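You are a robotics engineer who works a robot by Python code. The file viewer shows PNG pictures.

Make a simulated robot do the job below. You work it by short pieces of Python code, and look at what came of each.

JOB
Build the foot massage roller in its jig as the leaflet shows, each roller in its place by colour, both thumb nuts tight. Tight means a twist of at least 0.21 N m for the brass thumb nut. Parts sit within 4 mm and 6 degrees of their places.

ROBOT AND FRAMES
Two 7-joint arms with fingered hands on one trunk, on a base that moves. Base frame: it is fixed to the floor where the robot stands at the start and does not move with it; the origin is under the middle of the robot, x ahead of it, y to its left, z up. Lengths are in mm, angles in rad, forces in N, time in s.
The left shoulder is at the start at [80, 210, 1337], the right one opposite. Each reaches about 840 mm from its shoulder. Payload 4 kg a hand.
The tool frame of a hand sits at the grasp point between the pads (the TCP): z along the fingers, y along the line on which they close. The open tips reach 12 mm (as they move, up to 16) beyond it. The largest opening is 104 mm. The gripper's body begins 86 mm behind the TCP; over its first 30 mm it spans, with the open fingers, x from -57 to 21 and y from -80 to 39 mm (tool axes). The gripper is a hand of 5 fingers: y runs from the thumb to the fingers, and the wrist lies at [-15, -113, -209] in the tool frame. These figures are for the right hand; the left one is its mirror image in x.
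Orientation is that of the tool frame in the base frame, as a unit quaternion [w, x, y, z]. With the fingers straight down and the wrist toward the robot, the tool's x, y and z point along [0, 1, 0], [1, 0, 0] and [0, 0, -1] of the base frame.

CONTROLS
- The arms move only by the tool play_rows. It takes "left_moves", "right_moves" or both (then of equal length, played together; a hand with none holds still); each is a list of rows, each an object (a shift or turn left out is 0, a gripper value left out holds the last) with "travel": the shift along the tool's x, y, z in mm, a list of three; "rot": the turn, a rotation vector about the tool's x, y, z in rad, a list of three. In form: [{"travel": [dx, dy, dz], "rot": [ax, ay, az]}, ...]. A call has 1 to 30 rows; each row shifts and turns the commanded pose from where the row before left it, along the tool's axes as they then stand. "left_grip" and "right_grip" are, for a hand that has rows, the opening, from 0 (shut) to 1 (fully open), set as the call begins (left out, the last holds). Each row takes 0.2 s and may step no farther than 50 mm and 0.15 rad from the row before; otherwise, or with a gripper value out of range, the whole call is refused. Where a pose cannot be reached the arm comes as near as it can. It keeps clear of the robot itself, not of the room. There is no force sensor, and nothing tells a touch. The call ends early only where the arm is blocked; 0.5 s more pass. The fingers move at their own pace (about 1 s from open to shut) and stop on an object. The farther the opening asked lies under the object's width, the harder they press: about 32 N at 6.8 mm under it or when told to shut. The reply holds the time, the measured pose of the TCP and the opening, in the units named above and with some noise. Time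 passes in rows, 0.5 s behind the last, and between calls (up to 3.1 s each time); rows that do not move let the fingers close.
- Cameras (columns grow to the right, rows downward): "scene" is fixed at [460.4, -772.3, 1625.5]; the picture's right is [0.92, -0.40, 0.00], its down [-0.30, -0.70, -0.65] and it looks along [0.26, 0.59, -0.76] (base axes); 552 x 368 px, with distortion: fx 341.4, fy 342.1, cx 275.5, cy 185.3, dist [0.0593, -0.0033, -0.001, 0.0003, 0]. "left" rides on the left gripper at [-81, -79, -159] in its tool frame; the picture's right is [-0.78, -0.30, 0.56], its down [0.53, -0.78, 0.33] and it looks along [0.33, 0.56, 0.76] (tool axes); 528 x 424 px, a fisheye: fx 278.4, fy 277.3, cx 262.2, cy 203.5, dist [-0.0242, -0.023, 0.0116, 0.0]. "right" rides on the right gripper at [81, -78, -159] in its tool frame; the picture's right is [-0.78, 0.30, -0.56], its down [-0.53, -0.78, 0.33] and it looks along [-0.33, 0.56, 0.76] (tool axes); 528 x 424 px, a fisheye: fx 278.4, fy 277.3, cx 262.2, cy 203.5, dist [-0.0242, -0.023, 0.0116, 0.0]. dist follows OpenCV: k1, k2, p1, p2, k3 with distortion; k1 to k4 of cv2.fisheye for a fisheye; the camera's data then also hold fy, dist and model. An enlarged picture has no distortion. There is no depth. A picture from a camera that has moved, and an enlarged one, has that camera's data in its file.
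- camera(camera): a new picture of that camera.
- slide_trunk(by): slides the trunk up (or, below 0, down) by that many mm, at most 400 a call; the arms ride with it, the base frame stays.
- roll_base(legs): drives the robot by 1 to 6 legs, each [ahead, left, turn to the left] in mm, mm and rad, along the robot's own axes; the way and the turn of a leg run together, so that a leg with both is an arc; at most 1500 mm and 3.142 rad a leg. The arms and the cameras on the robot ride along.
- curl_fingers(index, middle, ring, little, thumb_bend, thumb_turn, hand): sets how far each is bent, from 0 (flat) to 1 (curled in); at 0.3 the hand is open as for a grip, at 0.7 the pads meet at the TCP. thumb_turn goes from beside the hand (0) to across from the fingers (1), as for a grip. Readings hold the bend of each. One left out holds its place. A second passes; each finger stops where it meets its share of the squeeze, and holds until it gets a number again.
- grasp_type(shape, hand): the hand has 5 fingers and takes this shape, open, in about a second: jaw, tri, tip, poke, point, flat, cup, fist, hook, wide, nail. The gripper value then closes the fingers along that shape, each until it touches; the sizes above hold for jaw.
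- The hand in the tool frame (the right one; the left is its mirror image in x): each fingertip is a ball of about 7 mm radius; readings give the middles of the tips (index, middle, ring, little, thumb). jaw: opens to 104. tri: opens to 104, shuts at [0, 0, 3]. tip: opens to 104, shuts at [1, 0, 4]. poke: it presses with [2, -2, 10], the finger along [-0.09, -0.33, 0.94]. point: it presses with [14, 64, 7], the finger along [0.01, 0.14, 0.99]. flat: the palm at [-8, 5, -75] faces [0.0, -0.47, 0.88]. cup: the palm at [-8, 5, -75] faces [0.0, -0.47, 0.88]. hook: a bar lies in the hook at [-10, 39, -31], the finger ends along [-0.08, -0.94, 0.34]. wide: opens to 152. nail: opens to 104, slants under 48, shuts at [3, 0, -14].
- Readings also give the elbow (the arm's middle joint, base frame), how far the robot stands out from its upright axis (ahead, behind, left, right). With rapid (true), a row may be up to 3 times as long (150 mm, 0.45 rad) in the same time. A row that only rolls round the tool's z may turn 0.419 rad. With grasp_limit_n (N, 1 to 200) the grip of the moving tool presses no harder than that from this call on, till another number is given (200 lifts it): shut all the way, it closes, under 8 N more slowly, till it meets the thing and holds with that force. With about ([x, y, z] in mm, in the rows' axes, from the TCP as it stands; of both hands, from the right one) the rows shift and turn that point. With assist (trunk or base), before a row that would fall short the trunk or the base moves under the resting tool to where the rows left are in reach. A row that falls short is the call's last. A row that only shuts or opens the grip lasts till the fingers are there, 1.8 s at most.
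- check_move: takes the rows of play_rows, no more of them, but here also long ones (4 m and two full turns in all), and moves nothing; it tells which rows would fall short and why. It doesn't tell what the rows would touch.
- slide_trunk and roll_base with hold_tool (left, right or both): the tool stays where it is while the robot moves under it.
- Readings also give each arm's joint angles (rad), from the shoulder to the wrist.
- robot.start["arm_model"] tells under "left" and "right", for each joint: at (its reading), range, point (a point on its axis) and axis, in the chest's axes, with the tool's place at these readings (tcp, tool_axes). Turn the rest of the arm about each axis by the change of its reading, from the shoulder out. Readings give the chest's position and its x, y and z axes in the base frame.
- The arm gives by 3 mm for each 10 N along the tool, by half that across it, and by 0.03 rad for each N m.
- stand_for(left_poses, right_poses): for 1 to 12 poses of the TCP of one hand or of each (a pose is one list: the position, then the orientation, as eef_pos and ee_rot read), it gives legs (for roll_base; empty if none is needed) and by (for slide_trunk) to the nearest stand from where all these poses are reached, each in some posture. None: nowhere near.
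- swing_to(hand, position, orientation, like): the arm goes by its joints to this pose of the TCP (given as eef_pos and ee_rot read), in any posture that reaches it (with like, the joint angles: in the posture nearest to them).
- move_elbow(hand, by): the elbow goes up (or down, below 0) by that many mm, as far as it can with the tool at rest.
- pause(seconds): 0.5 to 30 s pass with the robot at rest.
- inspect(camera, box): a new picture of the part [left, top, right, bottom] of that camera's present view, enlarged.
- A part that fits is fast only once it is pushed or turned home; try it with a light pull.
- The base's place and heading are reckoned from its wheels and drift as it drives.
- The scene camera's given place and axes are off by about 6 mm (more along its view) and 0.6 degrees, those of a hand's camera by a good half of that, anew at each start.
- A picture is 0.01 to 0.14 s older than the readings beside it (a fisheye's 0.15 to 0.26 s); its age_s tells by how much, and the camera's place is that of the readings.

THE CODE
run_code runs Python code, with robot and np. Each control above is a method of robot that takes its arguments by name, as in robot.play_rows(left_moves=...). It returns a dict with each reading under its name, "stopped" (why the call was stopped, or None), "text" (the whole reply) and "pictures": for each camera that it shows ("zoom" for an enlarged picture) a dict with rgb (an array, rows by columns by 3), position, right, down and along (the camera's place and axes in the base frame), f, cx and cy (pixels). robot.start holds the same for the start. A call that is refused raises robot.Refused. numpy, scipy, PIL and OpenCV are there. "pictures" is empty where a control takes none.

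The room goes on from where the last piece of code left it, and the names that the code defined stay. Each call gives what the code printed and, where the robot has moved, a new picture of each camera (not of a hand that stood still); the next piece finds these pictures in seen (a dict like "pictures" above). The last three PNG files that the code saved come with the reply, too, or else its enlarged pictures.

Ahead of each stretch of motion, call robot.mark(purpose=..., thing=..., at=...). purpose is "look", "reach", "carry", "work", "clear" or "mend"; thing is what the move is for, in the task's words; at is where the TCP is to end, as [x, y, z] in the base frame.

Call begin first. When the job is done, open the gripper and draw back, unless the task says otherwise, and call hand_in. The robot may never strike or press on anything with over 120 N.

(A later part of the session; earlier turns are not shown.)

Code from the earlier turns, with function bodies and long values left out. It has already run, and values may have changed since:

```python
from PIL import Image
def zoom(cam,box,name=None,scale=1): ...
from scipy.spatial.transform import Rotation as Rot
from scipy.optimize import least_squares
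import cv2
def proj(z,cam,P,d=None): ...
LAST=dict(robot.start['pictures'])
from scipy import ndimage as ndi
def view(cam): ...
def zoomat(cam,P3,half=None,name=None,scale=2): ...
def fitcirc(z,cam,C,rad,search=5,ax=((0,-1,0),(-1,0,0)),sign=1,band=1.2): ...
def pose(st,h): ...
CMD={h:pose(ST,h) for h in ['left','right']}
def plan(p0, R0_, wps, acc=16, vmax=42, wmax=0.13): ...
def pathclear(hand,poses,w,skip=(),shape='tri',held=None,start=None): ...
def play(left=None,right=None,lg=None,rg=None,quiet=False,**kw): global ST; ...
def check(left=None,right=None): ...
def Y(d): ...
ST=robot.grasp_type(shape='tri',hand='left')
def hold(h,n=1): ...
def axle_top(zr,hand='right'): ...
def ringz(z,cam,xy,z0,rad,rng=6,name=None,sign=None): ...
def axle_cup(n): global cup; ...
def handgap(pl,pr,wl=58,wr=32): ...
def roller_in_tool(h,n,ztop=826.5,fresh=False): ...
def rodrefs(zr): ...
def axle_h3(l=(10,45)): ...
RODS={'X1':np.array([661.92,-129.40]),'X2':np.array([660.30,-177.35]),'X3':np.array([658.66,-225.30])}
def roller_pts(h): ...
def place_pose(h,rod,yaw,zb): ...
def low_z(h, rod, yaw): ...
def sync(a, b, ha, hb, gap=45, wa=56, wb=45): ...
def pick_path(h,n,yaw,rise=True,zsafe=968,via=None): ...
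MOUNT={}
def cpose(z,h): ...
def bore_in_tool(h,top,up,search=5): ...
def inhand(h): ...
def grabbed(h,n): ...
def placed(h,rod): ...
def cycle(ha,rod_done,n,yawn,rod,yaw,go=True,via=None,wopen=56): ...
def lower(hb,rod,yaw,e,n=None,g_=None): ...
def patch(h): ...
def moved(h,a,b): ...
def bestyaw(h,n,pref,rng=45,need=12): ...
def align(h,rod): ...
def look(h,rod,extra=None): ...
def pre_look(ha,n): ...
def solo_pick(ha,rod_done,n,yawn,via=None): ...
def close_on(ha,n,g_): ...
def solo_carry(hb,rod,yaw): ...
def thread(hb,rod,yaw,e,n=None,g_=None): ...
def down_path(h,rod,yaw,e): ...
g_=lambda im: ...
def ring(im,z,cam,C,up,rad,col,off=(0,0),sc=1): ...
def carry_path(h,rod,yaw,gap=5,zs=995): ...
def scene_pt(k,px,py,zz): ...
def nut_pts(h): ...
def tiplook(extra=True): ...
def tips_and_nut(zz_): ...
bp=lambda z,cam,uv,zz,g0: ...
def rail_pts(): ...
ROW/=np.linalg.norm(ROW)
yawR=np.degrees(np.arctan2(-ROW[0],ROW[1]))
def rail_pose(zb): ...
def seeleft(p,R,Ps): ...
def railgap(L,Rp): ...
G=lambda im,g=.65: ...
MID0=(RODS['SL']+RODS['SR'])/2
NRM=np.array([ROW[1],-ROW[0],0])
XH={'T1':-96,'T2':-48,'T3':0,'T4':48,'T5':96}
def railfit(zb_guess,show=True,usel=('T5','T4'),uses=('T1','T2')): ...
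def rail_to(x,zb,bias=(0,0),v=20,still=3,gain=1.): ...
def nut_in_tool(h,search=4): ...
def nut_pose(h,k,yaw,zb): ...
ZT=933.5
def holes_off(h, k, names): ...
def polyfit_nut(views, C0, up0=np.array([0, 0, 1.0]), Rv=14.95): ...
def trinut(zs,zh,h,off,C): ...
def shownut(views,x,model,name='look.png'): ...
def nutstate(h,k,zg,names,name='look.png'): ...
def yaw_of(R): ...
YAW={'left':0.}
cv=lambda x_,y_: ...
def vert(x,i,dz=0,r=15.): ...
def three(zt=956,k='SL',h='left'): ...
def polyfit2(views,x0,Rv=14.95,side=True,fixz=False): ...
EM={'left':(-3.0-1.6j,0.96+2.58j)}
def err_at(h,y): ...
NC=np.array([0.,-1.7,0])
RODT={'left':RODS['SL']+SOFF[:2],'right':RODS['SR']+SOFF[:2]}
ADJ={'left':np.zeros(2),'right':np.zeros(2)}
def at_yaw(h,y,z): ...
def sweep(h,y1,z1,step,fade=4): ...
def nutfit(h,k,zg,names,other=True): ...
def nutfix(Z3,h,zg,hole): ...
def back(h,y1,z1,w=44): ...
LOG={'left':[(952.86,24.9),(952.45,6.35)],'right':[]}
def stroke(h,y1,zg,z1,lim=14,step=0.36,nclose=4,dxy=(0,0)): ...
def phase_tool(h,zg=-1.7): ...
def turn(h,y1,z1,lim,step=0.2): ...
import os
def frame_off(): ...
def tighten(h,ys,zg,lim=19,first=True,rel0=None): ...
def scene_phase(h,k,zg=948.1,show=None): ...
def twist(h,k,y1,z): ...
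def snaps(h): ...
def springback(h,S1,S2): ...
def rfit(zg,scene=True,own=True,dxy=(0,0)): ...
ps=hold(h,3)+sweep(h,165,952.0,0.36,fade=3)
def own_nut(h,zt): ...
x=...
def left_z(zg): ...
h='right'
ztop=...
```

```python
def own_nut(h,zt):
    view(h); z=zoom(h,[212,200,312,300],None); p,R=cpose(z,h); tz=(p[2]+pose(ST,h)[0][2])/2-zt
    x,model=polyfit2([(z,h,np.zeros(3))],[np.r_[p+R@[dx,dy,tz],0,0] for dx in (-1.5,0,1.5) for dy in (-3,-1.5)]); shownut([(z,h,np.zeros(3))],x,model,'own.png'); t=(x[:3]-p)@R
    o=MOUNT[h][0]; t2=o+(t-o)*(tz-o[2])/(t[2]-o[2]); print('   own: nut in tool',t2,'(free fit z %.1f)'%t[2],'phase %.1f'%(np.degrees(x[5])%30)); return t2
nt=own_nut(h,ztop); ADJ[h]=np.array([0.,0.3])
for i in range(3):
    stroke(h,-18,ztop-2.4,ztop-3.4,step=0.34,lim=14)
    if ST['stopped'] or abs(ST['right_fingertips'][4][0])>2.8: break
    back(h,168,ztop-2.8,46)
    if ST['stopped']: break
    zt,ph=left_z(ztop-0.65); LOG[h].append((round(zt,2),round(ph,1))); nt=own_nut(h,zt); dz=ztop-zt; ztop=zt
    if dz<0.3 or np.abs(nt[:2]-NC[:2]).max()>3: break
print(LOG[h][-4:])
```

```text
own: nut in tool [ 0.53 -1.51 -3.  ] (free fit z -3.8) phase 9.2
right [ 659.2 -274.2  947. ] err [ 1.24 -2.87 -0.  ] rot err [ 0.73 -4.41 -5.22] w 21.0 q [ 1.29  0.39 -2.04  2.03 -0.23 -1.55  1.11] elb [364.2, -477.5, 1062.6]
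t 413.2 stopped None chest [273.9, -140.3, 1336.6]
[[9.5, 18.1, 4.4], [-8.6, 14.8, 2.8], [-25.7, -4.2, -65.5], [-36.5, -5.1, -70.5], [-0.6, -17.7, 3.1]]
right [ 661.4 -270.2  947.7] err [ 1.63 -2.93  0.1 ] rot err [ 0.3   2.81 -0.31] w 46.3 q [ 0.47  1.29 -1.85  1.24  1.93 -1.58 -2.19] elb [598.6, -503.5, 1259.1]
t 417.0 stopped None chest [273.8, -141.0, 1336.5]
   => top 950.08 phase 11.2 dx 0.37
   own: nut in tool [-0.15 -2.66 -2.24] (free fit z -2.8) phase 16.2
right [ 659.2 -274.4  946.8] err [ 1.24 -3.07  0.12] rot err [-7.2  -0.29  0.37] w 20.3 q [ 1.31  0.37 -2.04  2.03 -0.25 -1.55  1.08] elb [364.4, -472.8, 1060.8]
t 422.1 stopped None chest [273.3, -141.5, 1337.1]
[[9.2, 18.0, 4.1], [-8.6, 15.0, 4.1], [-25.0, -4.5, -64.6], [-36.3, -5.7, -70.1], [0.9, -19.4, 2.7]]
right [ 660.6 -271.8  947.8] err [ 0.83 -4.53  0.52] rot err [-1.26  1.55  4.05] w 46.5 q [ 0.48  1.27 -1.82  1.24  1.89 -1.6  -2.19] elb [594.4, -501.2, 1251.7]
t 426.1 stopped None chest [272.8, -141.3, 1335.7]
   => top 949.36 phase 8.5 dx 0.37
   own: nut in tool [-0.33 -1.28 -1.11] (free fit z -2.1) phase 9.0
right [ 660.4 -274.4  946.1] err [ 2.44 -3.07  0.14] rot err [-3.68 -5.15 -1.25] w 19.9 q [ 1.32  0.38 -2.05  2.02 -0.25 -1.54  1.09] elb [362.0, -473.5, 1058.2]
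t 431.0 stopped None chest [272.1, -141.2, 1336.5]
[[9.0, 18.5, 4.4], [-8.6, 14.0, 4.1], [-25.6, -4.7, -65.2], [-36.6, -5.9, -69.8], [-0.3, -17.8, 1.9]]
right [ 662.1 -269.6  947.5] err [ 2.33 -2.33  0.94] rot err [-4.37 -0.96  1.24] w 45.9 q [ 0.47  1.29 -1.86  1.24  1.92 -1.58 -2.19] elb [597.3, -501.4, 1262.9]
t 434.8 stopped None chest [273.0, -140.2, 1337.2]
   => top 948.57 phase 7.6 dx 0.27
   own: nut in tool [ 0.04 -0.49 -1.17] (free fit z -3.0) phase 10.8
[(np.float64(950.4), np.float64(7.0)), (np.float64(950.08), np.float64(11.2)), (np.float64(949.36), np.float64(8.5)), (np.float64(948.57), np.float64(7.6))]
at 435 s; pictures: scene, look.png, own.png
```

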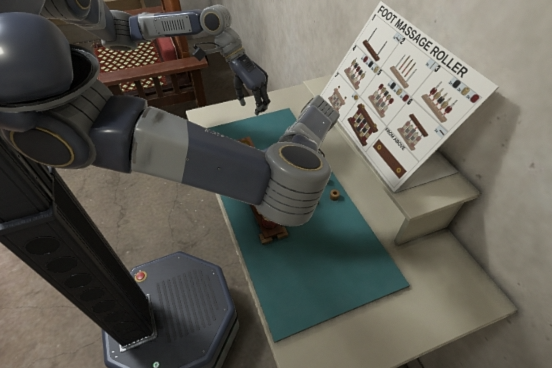

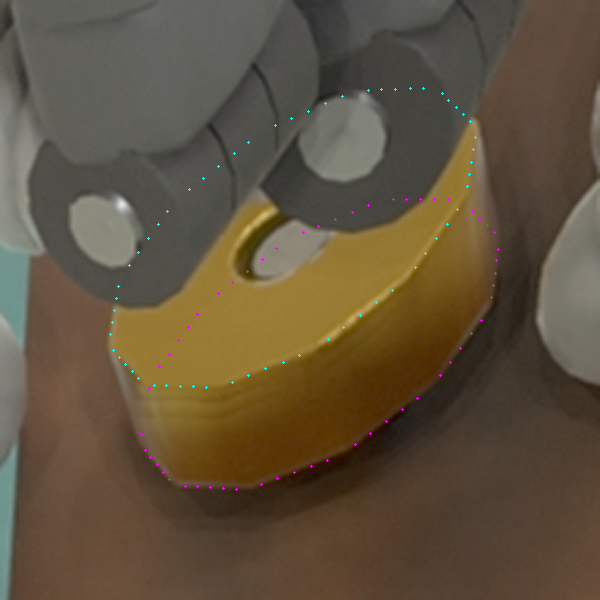

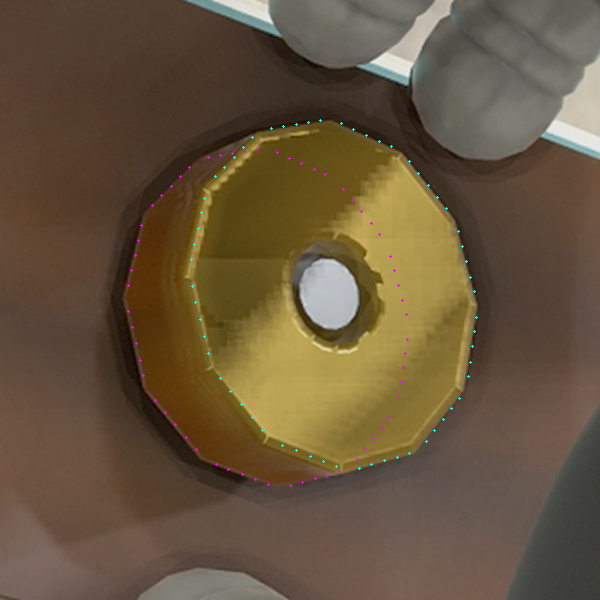

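```python
h='right'; ZG2=945.9
def frame_left():
    view('left'); zo=zoom('left',[320,45,420,185],None); o=[]
    for n in ('T2','T4'): C=np.r_[MID0,ZT]+XH[n]*ROW; o.append(fitcirc(zo,'left',C+[-3,3,0],4.8,7)[0]-C)
    C=np.r_[RODS['SL'],948]; return o
def steps(h,ys,first,rel0=None):
    ims=[]
    for i,y1 in enumerate(ys):
        if i==0 and first:
            pg,Rc=at_yaw(h,YAW[h],ZG2); sv=CMD[h]; CMD[h]=(pg,Rc); ps=[(pg,Rc)]*4+sweep(h,y1,ZG2,0.22); CMD[h]=sv; kw=dict(rg=14,grasp_limit_n=200)
        else: ps=sweep(h,y1,ZG2,0.22); kw={}
        robot.mark(purpose='work',thing='brass thumb nut',at=[float(a) for a in ps[-1][0]])
        play(**{h:ps+[ps[-1]]},**kw); YAW[h]=y1; print(ST[h+'_fingertips'])
        ph,rel,im=phase_tool(h,-2.5); ims.append(im); print('   holes',frame_left())
        lag=0 if rel0 is None else (rel-rel0+6)%30-6; print('lag',lag); rel0=rel
        if lag>6 or abs(ST[h+'_fingertips'][4][0])>2.8 or ST['stopped']: break
    Image.fromarray(np.hstack(ims[-5:])).save('ph.png'); return rel
rel=steps(h,[112,67,22,-20],True)
```

```text
right [ 662.  -270.1  945.7] err [ 0.86 -1.25 -0.2 ] rot err [-1.15  5.89  4.54] w 20.5 q [ 0.85  1.24 -1.89  1.5   1.93 -1.1  -1.48] elb [521.3, -580.7, 1245.8]
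t 438.1 stopped None chest [273.4, -142.7, 1337.9]
[[8.9, 18.4, 3.0], [-8.5, 15.8, 2.6], [-24.5, -5.0, -66.0], [-37.4, -6.4, -71.1], [-2.7, -15.8, 1.6]]
   nut in tool [ 0.23 -0.84 -2.5 ] phase 27.1 hand yaw 112.4 phase in hand 4.7
   holes [array([-1.17,  4.32,  0.  ]), array([-1.75,  4.15,  0.  ])]
lag 0
right [ 663.8 -272.8  948.2] err [ 2.94 -2.27  2.3 ] rot err [ 3.12 -4.72 -1.21] w 8.9 q [ 1.06  1.32 -2.1   1.83  1.45 -0.53 -0.45] elb [474.6, -615.6, 1272.0]
t 439.8 stopped None chest [274.0, -139.4, 1336.1]
[[8.3, 6.0, 1.3], [-10.4, 3.8, 0.4], [-24.5, -5.9, -64.2], [-35.6, -6.9, -69.5], [0.6, 1.2, -3.5]]
   nut in tool [ 1.38 -1.13 -2.35] phase 8.6 hand yaw 67.0 phase in hand 1.6
   holes [array([-8.14,  8.38,  0.  ]), array([-6.49,  9.64,  0.  ])]
lag -3.13458590905239
right [ 664.7 -277.5  948.8] err [ 5.23 -5.98  2.9 ] rot err [-2.81 -7.75 -1.38] w 13.4 q [ 1.31  0.85 -2.05  2.05  0.35 -1.02  0.65] elb [392.1, -583.8, 1148.3]
t 441.7 stopped None chest [272.6, -143.3, 1336.2]
[[8.3, 14.0, 5.0], [-9.1, 14.3, 3.8], [-24.7, -7.3, -55.6], [-35.9, -8.6, -62.2], [-4.3, -15.0, 2.7]]
   nut in tool [ 0.85 -1.84 -2.58] phase 17.2 hand yaw 22.0 phase in hand 25.3
   holes [array([-9.83, -0.78,  0.  ]), array([-9.31,  0.45,  0.  ])]
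lag 23.695447354191927
at 442 s; pictures: scene, right, ph.png
```

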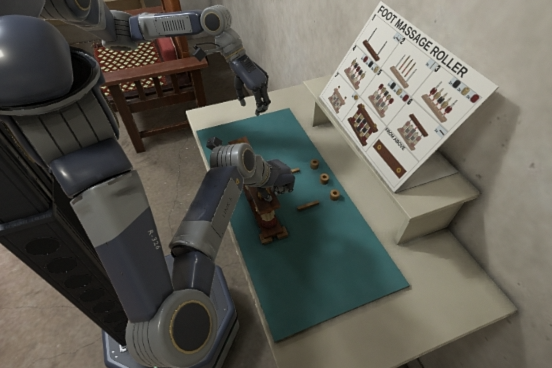

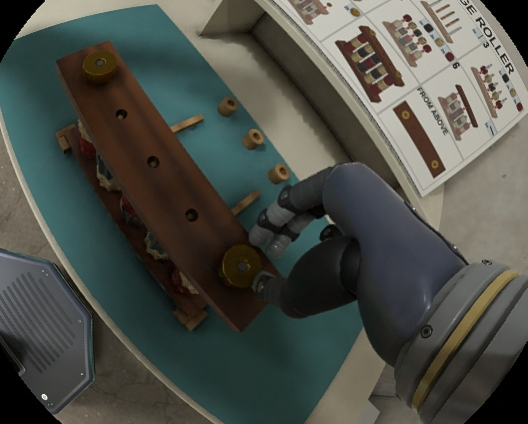

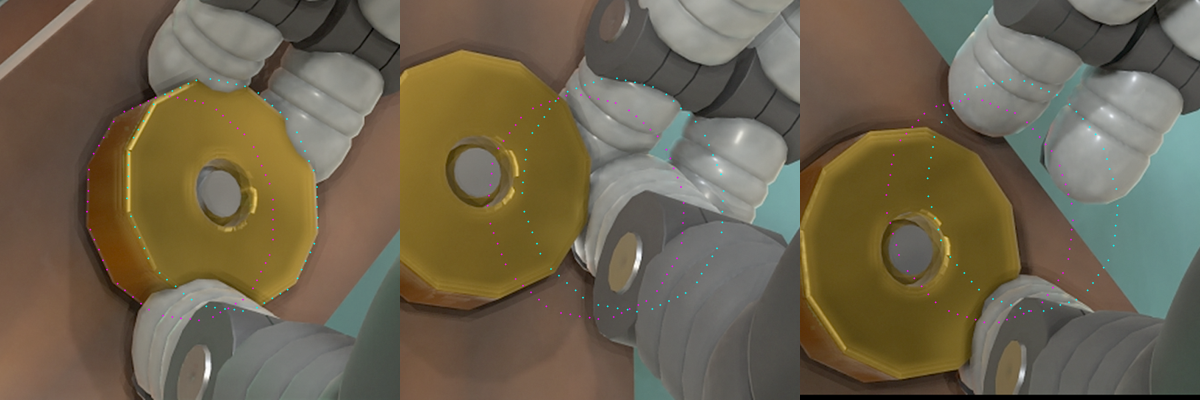

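```python
view('scene');view('right');view('left')
zs=zoom('scene',[228,165,320,250],None); zh=zoom('right',[150,200,310,360],None); zo=zoom('left',[320,0,440,120],None); zo2=zoom('left',[330,130,450,270],None)
Image.fromarray(np.vstack([np.hstack([cv2.resize(G(zs['rgb']),(1040,700),interpolation=cv2.INTER_CUBIC),cv2.resize(G(zh['rgb']),(700,700))]),np.hstack([cv2.resize(G(zo['rgb']),(870,870)),cv2.resize(G(zo2['rgb']),(870,870))])])).save('look.png')
p,R=cpose(LAST['right'],'right'); q=bp(LAST['right'],'right',np.array([241.5,266.]),948.3,RODS['SR']); print('nut',q,'tool',(np.r_[q,948.3]-p)@R,'tcp',p,CMD['right'][0])
```

```text
nut [ 646.65 -271.78] tool [ 12.72 -15.08   0.11] tcp [ 665.39 -277.94  948.57] [ 659.47 -271.52  945.9 ]
at 442 s; pictures: look.png
```

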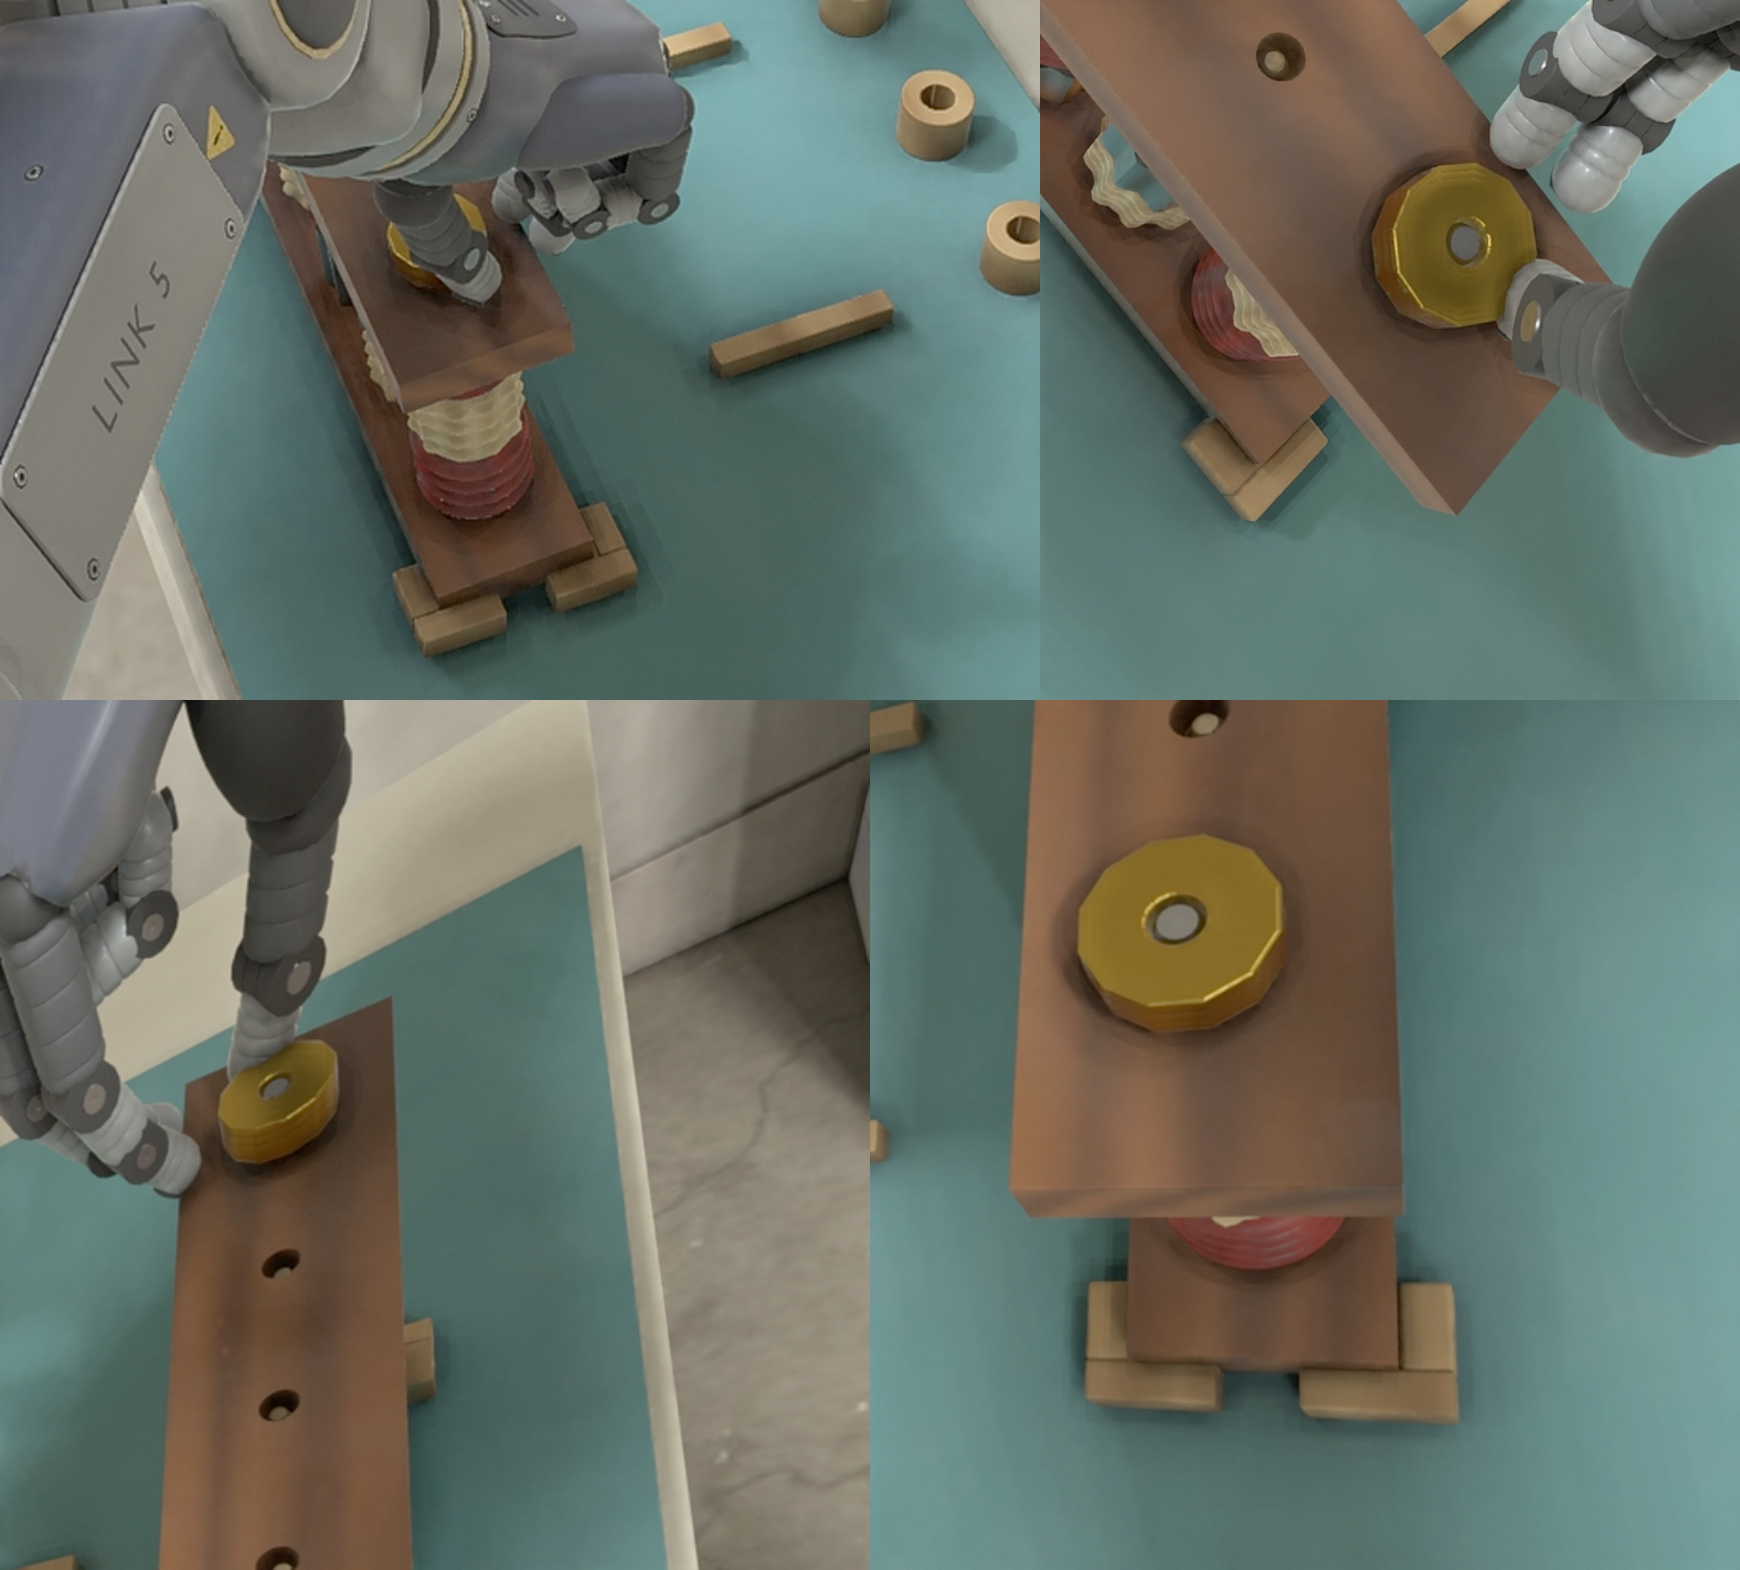

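```python
h='right'; pc,Rc=CMD[h]; t=pc+[4,-7,2]
robot.mark(purpose='mend',thing='brass thumb nut',at=[float(a) for a in t])
play(right=[(pc+(t-pc)*s,Rc) for s in (.4,.75,1,1,1,1)],rg=56,grasp_limit_n=19); print(ST['right_fingertips'])
print('holes',frame_left())
view('scene');view('right');view('left')
zs=zoom('scene',[228,165,320,250],None); zh=zoom('right',[150,200,310,360],None); zo=zoom('left',[320,0,440,120],None); zo2=zoom('left',[330,130,450,270],None)
Image.fromarray(cv2.resize(np.vstack([np.hstack([cv2.resize(G(zs['rgb']),(1040,700),interpolation=cv2.INTER_CUBIC),cv2.resize(G(zh['rgb']),(700,700))]),np.hstack([cv2.resize(G(zo['rgb']),(870,870)),cv2.resize(G(zo2['rgb']),(870,870))])]),None,fx=.75,fy=.75,interpolation=cv2.INTER_AREA)).save('look.png')
```

```text
right [ 665.6 -280.4  948. ] err [ 2.13 -1.88  0.1 ] rot err [0.   0.   3.05] w 56.2 q [ 1.31  0.86 -2.05  2.04  0.37 -1.01  0.64] elb [391.7, -583.9, 1148.7]
t 443.4 stopped None chest [273.1, -141.7, 1336.9]
[[7.4, 35.3, 3.6], [-9.3, 34.4, 4.0], [-24.7, -7.3, -55.6], [-35.9, -8.6, -62.2], [3.1, -35.8, 2.8]]
holes [array([-7.43,  0.19,  0.  ]), array([1.6 , 4.98, 0.  ])]
at 444 s; pictures: scene, right, look.png
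```

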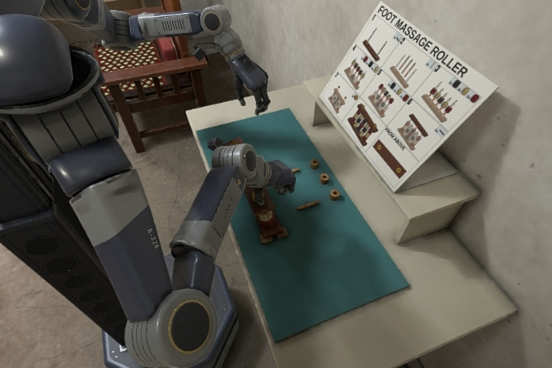

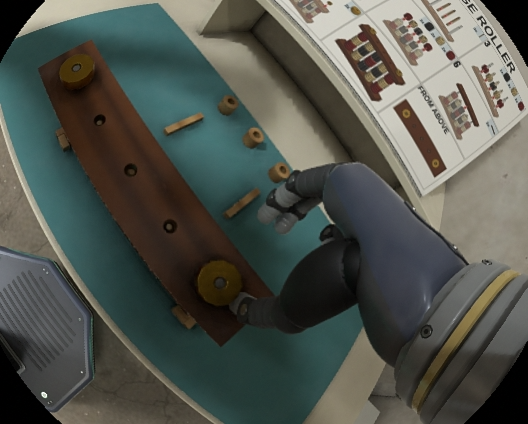

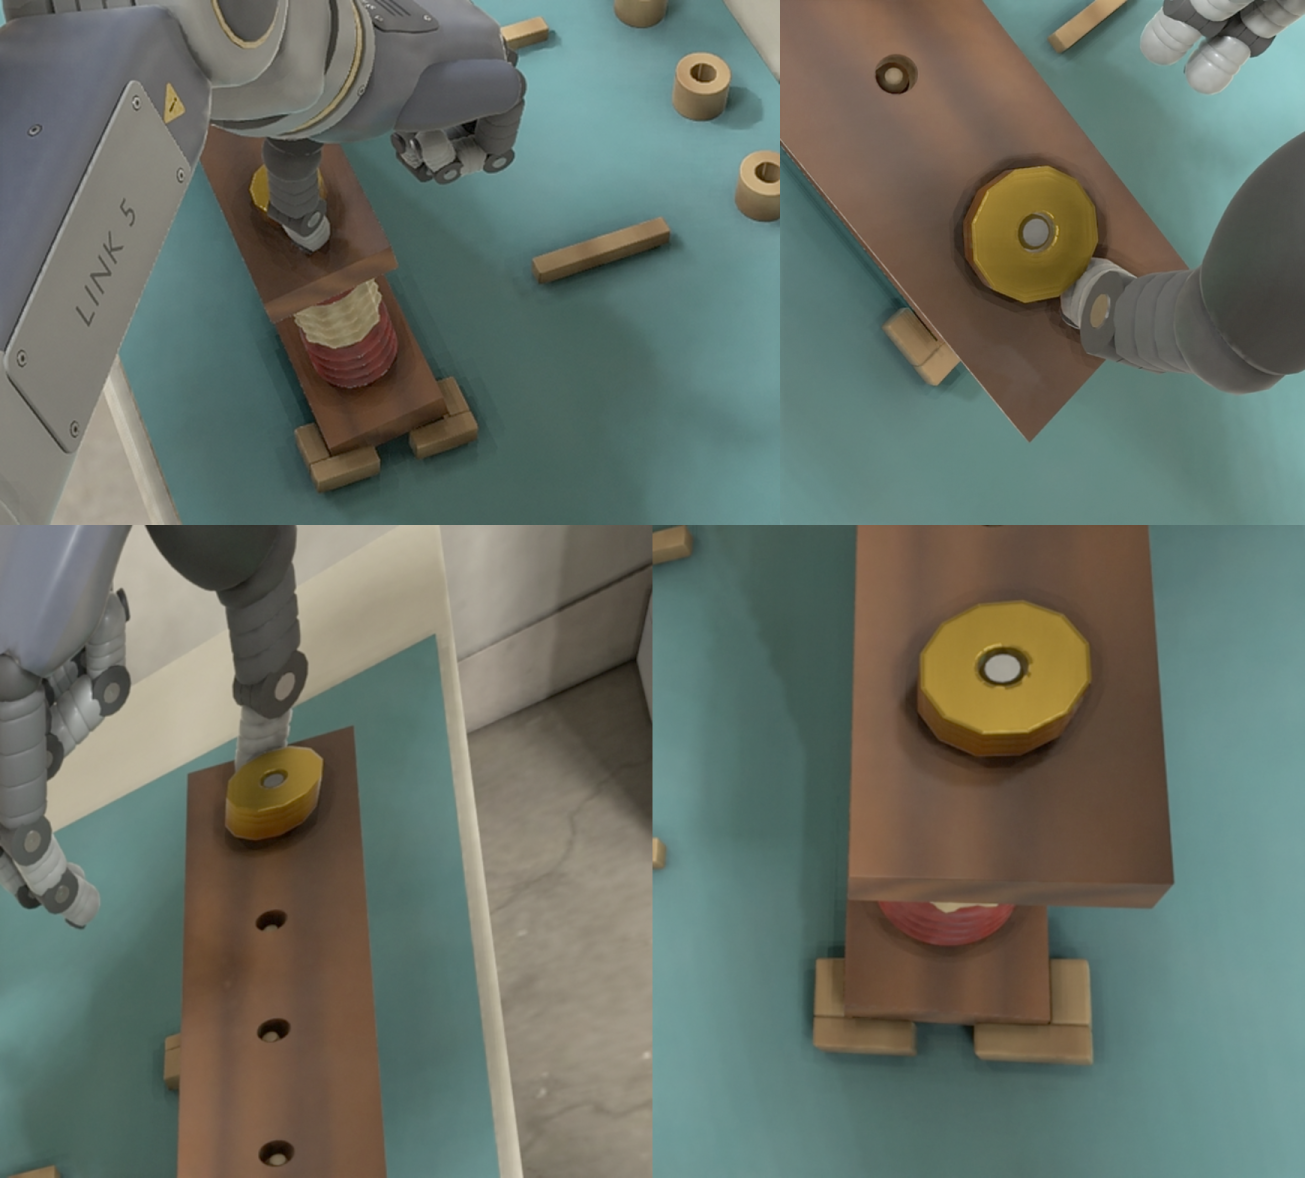

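```python
def tilted(Pn,th,xp=-31.5):
    # a point of the frame after tipping by th toward the robot about its near bottom edge
    d=np.asarray(Pn,float)-np.r_[MID0,790.7]; a=d@NRM-xp; z=d[2]; b=d@ROW
    return np.r_[MID0,790.7]+NRM*(xp+a*np.cos(th)-z*np.sin(th))+ROW*b+[0,0,a*np.sin(th)+z*np.cos(th)]
k=.75
obsL=[(zo,(274/k/870*528,(778/k-700)/870*528),np.r_[RODS['SR'],948]),(zo,(271/k/870*528,(920/k-700)/870*528),np.r_[RODS['X3'],933.5]),(zo,(273/k/870*528,(1029/k-700)/870*528),np.r_[RODS['X2'],933.5]),(zo2,((1001/k-870)/870*528,(667/k-700)/870*528),np.r_[RODS['SL'],948])]
s=least_squares(lambda v:np.concatenate([proj(z,'left',tilted(Pn,v[0])+ROW*v[1]+[-3,3,0])-uv for z,uv,Pn in obsL]),[.15,0]); print(np.degrees(s.x[0]),s.x[1],s.fun.round(1))
th=s.x[0]; print('nut',tilted(np.r_[RODS['SR'],948],th))
p,R=cpose(zh,'right'); uv=np.array([(1035/k-1040)/700*528,231/k/700*528]); print('nut by right',bp(zh,'right',uv,951.5,[628,-272]))
pt=p+R@np.array(ST['right_fingertips'][4]); print('thumb',pt,'tcp',p)
for a in (-10,0,5,10): print(a,tilted(np.r_[RODS['SR']-18*ROW[:2]+a*NRM[:2],933.5],th))
for d in (10,8,6,4,2,0): print(d,tilted(np.r_[RODS['SR']-18*ROW[:2]+3*NRM[:2],941],np.radians(d)))
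```

```text
11.536761828531828 0.9754562641019073 [-0.6  0.6 -0.2 -0.5 -0.6  0.1  0.8 -0.1]
nut [ 624.94 -272.16  951.12]
nut by right [ 626.55 -270.59]
thumb [ 632.68 -290.98  945.27] tcp [ 667.   -280.33  948.12]
-10 [ 617.44 -289.91  934.91]
0 [ 627.23 -290.25  936.91]
5 [ 632.13 -290.41  937.91]
10 [ 637.02 -290.58  938.91]
10 [ 632.8  -290.44  944.71]
8 [ 638.17 -290.62  944.34]
6 [ 643.52 -290.8   943.78]
4 [ 648.84 -290.98  943.04]
2 [ 654.14 -291.16  942.11]
0 [ 659.41 -291.34  941.  ]
at 444 s; pictures: none, as the robot has not moved
```

```python
pc,Rc=CMD['right']; Q0=np.r_[RODS['SR']-18*ROW[:2]+3*NRM[:2],941]; q0=tilted(Q0,th)
ss=(1-np.cos(np.linspace(0,np.pi,15)[1:]))/2
ps=[]
for s_ in ss:
    d=tilted(Q0,th+(np.radians(0.5)-th)*s_)-q0; d[2]*=0.75; d[1]+=0.8*s_; ps.append((pc+d,Rc))
print(ps[-1][0]-pc)
robot.mark(purpose='mend',thing='frame in its jig',at=[float(a) for a in ps[-1][0]])
play(right=ps+[ps[-1]]*2); print(ST['right_fingertips']); print('holes',frame_left())
def four():
    view('scene');view('right');view('left')
    zs=zoom('scene',[228,165,320,250],None); zh=zoom('right',[150,200,310,360],None); zo=zoom('left',[320,0,440,120],None); zo2=zoom('left',[330,130,450,270],None)
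    Image.fromarray(cv2.resize(np.vstack([np.hstack([cv2.resize(G(zs['rgb']),(1040,700),interpolation=cv2.INTER_CUBIC),cv2.resize(G(zh['rgb']),(700,700))]),np.hstack([cv2.resize(G(zo['rgb']),(870,870)),cv2.resize(G(zo2['rgb']),(870,870))])]),None,fx=.75,fy=.75,interpolation=cv2.INTER_AREA)).save('look.png'); return zs,zh,zo,zo2
zs,zh,zo,zo2=four()
```

```text
[29.43 -0.2  -2.68]
right [ 693.6 -279.8  952.4] err [ 0.7  -1.08  7.18] rot err [-5.47 13.34 -1.38] w 53.4 q [ 1.19  0.89 -1.93  1.96  0.47 -1.02  0.61] elb [415.4, -579.3, 1153.6]
t 447.2 stopped None chest [270.5, -141.6, 1337.8]
[[7.4, 35.3, 3.6], [-9.3, 34.4, 4.0], [-24.7, -7.3, -55.6], [-35.9, -8.6, -62.2], [-1.2, -33.0, 2.8]]
holes [array([-9.98, -2.62,  0.  ]), array([-11.58,   2.64,   0.  ])]
at 447 s; pictures: scene, right, look.png
```

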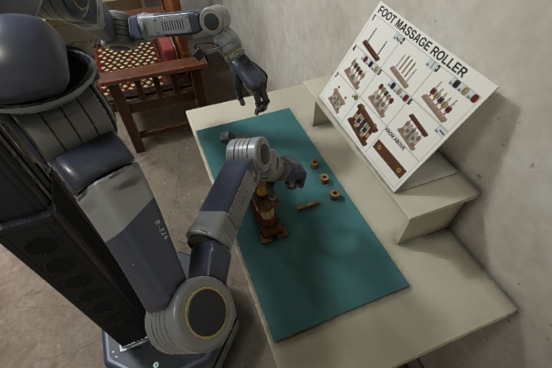

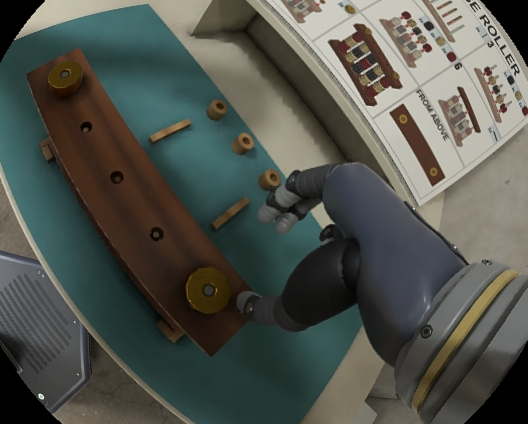

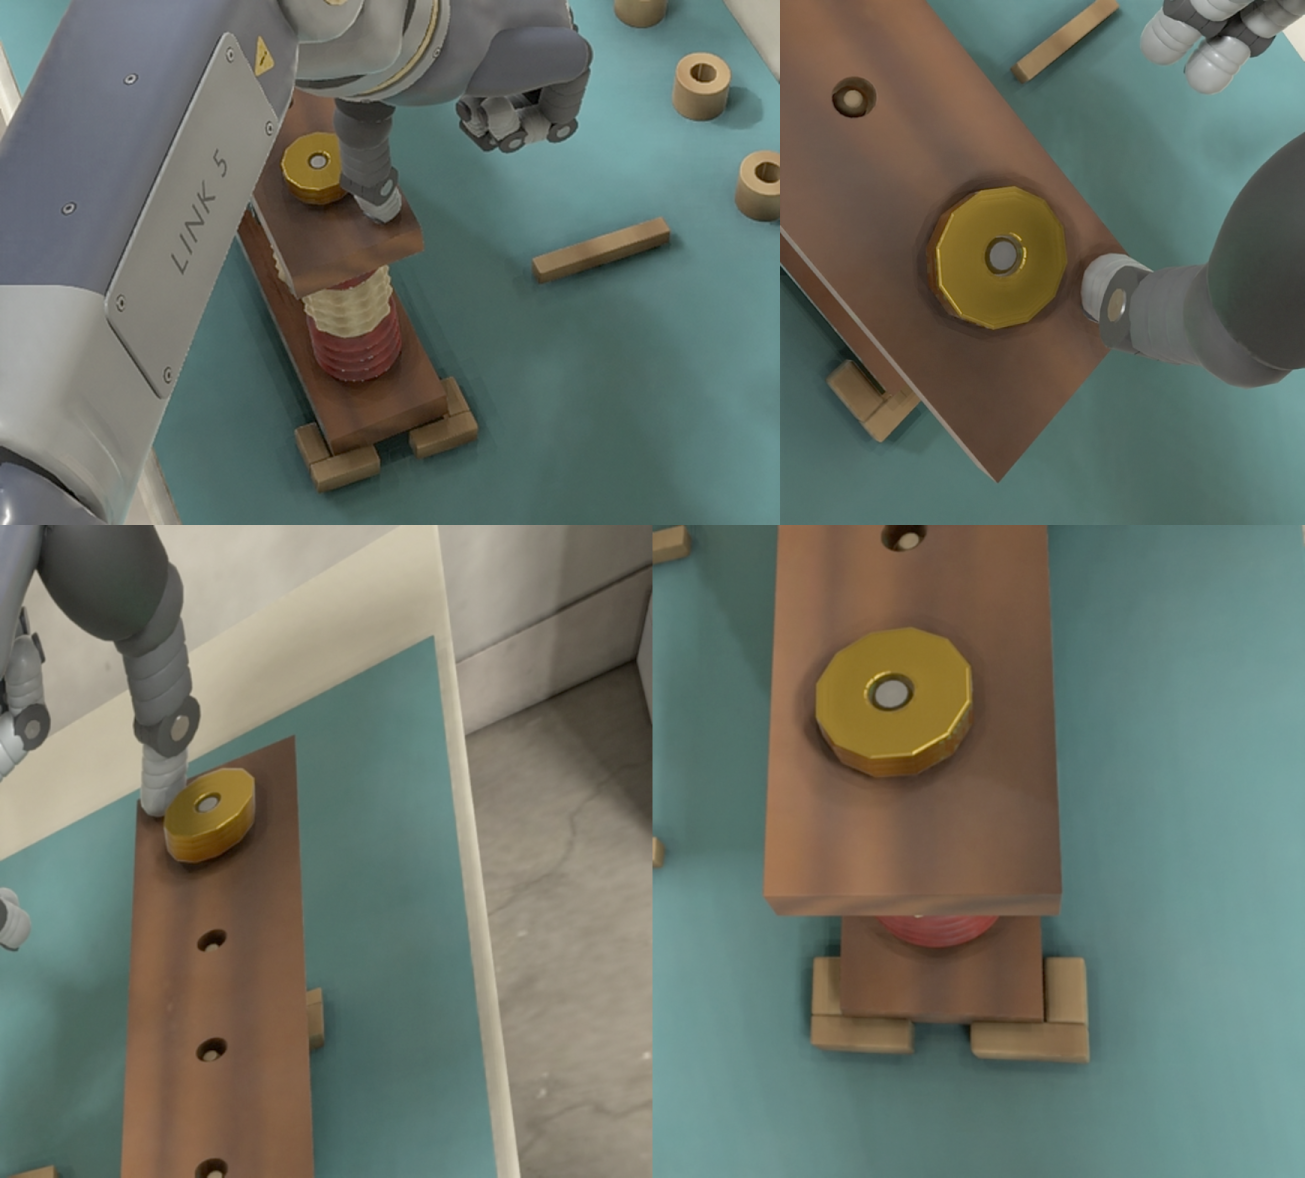

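```python
view('scene'); za=zoomat('scene',np.r_[RODS['SR']-30*ROW[:2],800],46); uv=proj(za,'scene',np.r_[RODS['SR']-38*ROW[:2],800]); x0,y0=int(uv[0])-115,int(uv[1])-85
a=cv2.resize(G(za['rgb'][y0:y0+160,x0:x0+230],.55),None,fx=5,fy=5,interpolation=cv2.INTER_CUBIC)
zb=zoom('right',[140,300,200,360],None); zc=zoom('right',[25,120,85,180],None); zd=zoom('left',[350,205,425,265],None)
Image.fromarray(np.vstack([np.hstack([a,cv2.resize(G(zb['rgb'],.55),(800,800))[:,:750]]),np.hstack([cv2.resize(G(zd['rgb'],.55),(1100,1100))[150:950],cv2.resize(G(zc['rgb'],.55),(800,800))])])).save('look.png')
k=.75
obs=[(zo,'left',(207/k/870*528,(803/k-700)/870*528),np.r_[RODS['SR'],948]),(zo,'left',(212/k/870*528,(940/k-700)/870*528),np.r_[RODS['X3'],933.5]),(zo,'left',(211/k/870*528,(1049/k-700)/870*528),np.r_[RODS['X2'],933.5]),(zo2,'left',((890/k-870)/870*528,(692/k-700)/870*528),np.r_[RODS['SL'],948])]
for z,cam,uv,Pn in obs: print(bp(z,cam,np.array(uv),Pn[2],Pn[:2])-Pn[:2])
print('scene nut',bp(zs,'scene',np.array([317/k/1040*552,160/k/700*372]),950,RODS['SR'])-RODS['SR'])
```

```text
[-15.65  -6.2 ]
[-15.13  -2.05]
[-15.29   0.41]
[-16.26   4.23]
scene nut [-12.81   8.5 ]
at 447 s; pictures: look.png
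```

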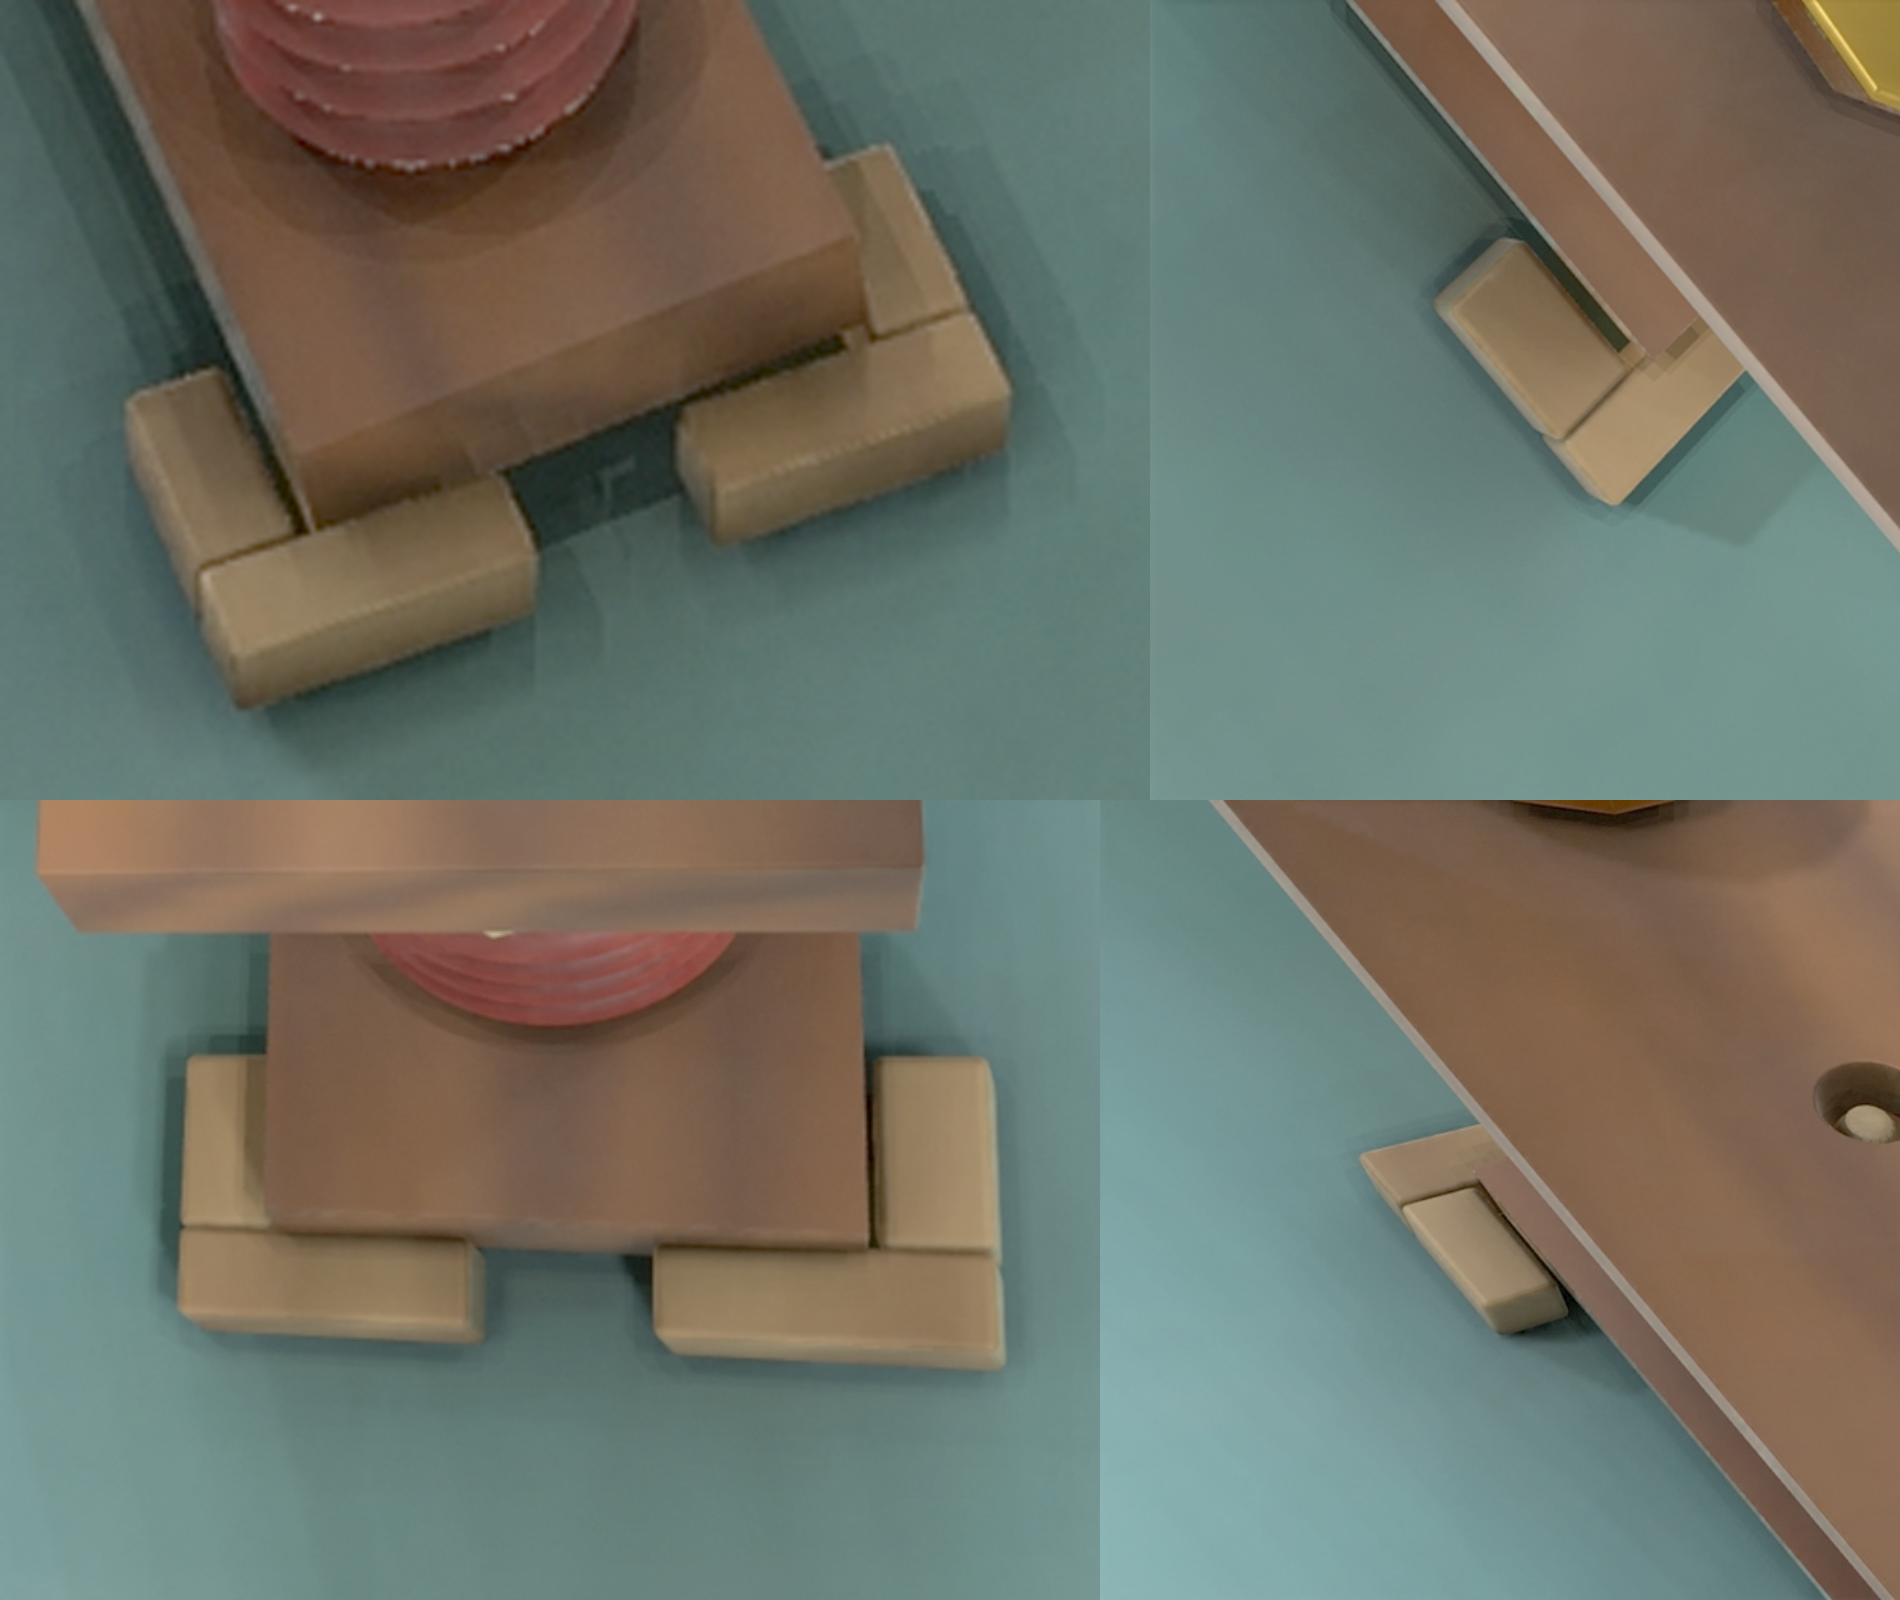

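```python
h='right'; pc,Rc=CMD[h]
ps=[(pc+np.array(d,float),Rc) for d in ([0,0,2],[-.5,0,3.8],[-2.5,0,3.8],[-5.5,0,3.4],[-8.5,0,3],[-11,0,2.8],[-12,0,3.2],[-12,0,5.5],[-12,0,9],[-12,0,15],[-12,0,25])]
def tiltR(th): return Rot.from_rotvec(-ROW*th).as_matrix()@Y(yawR)
print(tiltR(np.radians(10))[:,2])
pre=np.array([630,-236,985.]); ps+=plan(ps[-1][0],Rc,[(ps[-1][0]+[-6,6,16],Rc,20,10),(pre,tiltR(np.radians(9)),30)],acc=12); check(right=ps)
robot.mark(purpose='mend',thing='frame in its jig',at=[float(a) for a in pre])
play(right=ps[:11]+[ps[10]]*2); print(ST['right_fingertips'])
zs,zh,zo,zo2=four()
```

```text
[ 0.17 -0.01 -0.98]
every row is in reach
right fingertips at the last pose, as now bent (base frame): [[667.0, -232.0, 987.0], [667.0, -249.0, 987.0], [615.0, -263.0, 1040.0], [613.0, -274.0, 1046.0], [600.0, -239.0, 977.0]]
right [ 682.9 -282.5  971.8] err [ 2.   -3.78  1.58] rot err [-2.24 -3.32  0.28] w 55.0 q [ 1.23  0.91 -1.93  2.04  0.47 -1.06  0.62] elb [408.7, -586.6, 1154.1]
t 450.0 stopped None chest [273.0, -140.2, 1336.0]
[[7.4, 35.3, 3.6], [-9.3, 34.4, 4.0], [-24.7, -7.3, -55.6], [-35.9, -8.6, -62.2], [0.4, -35.5, 2.8]]
at 450 s; pictures: scene, right, look.png
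```

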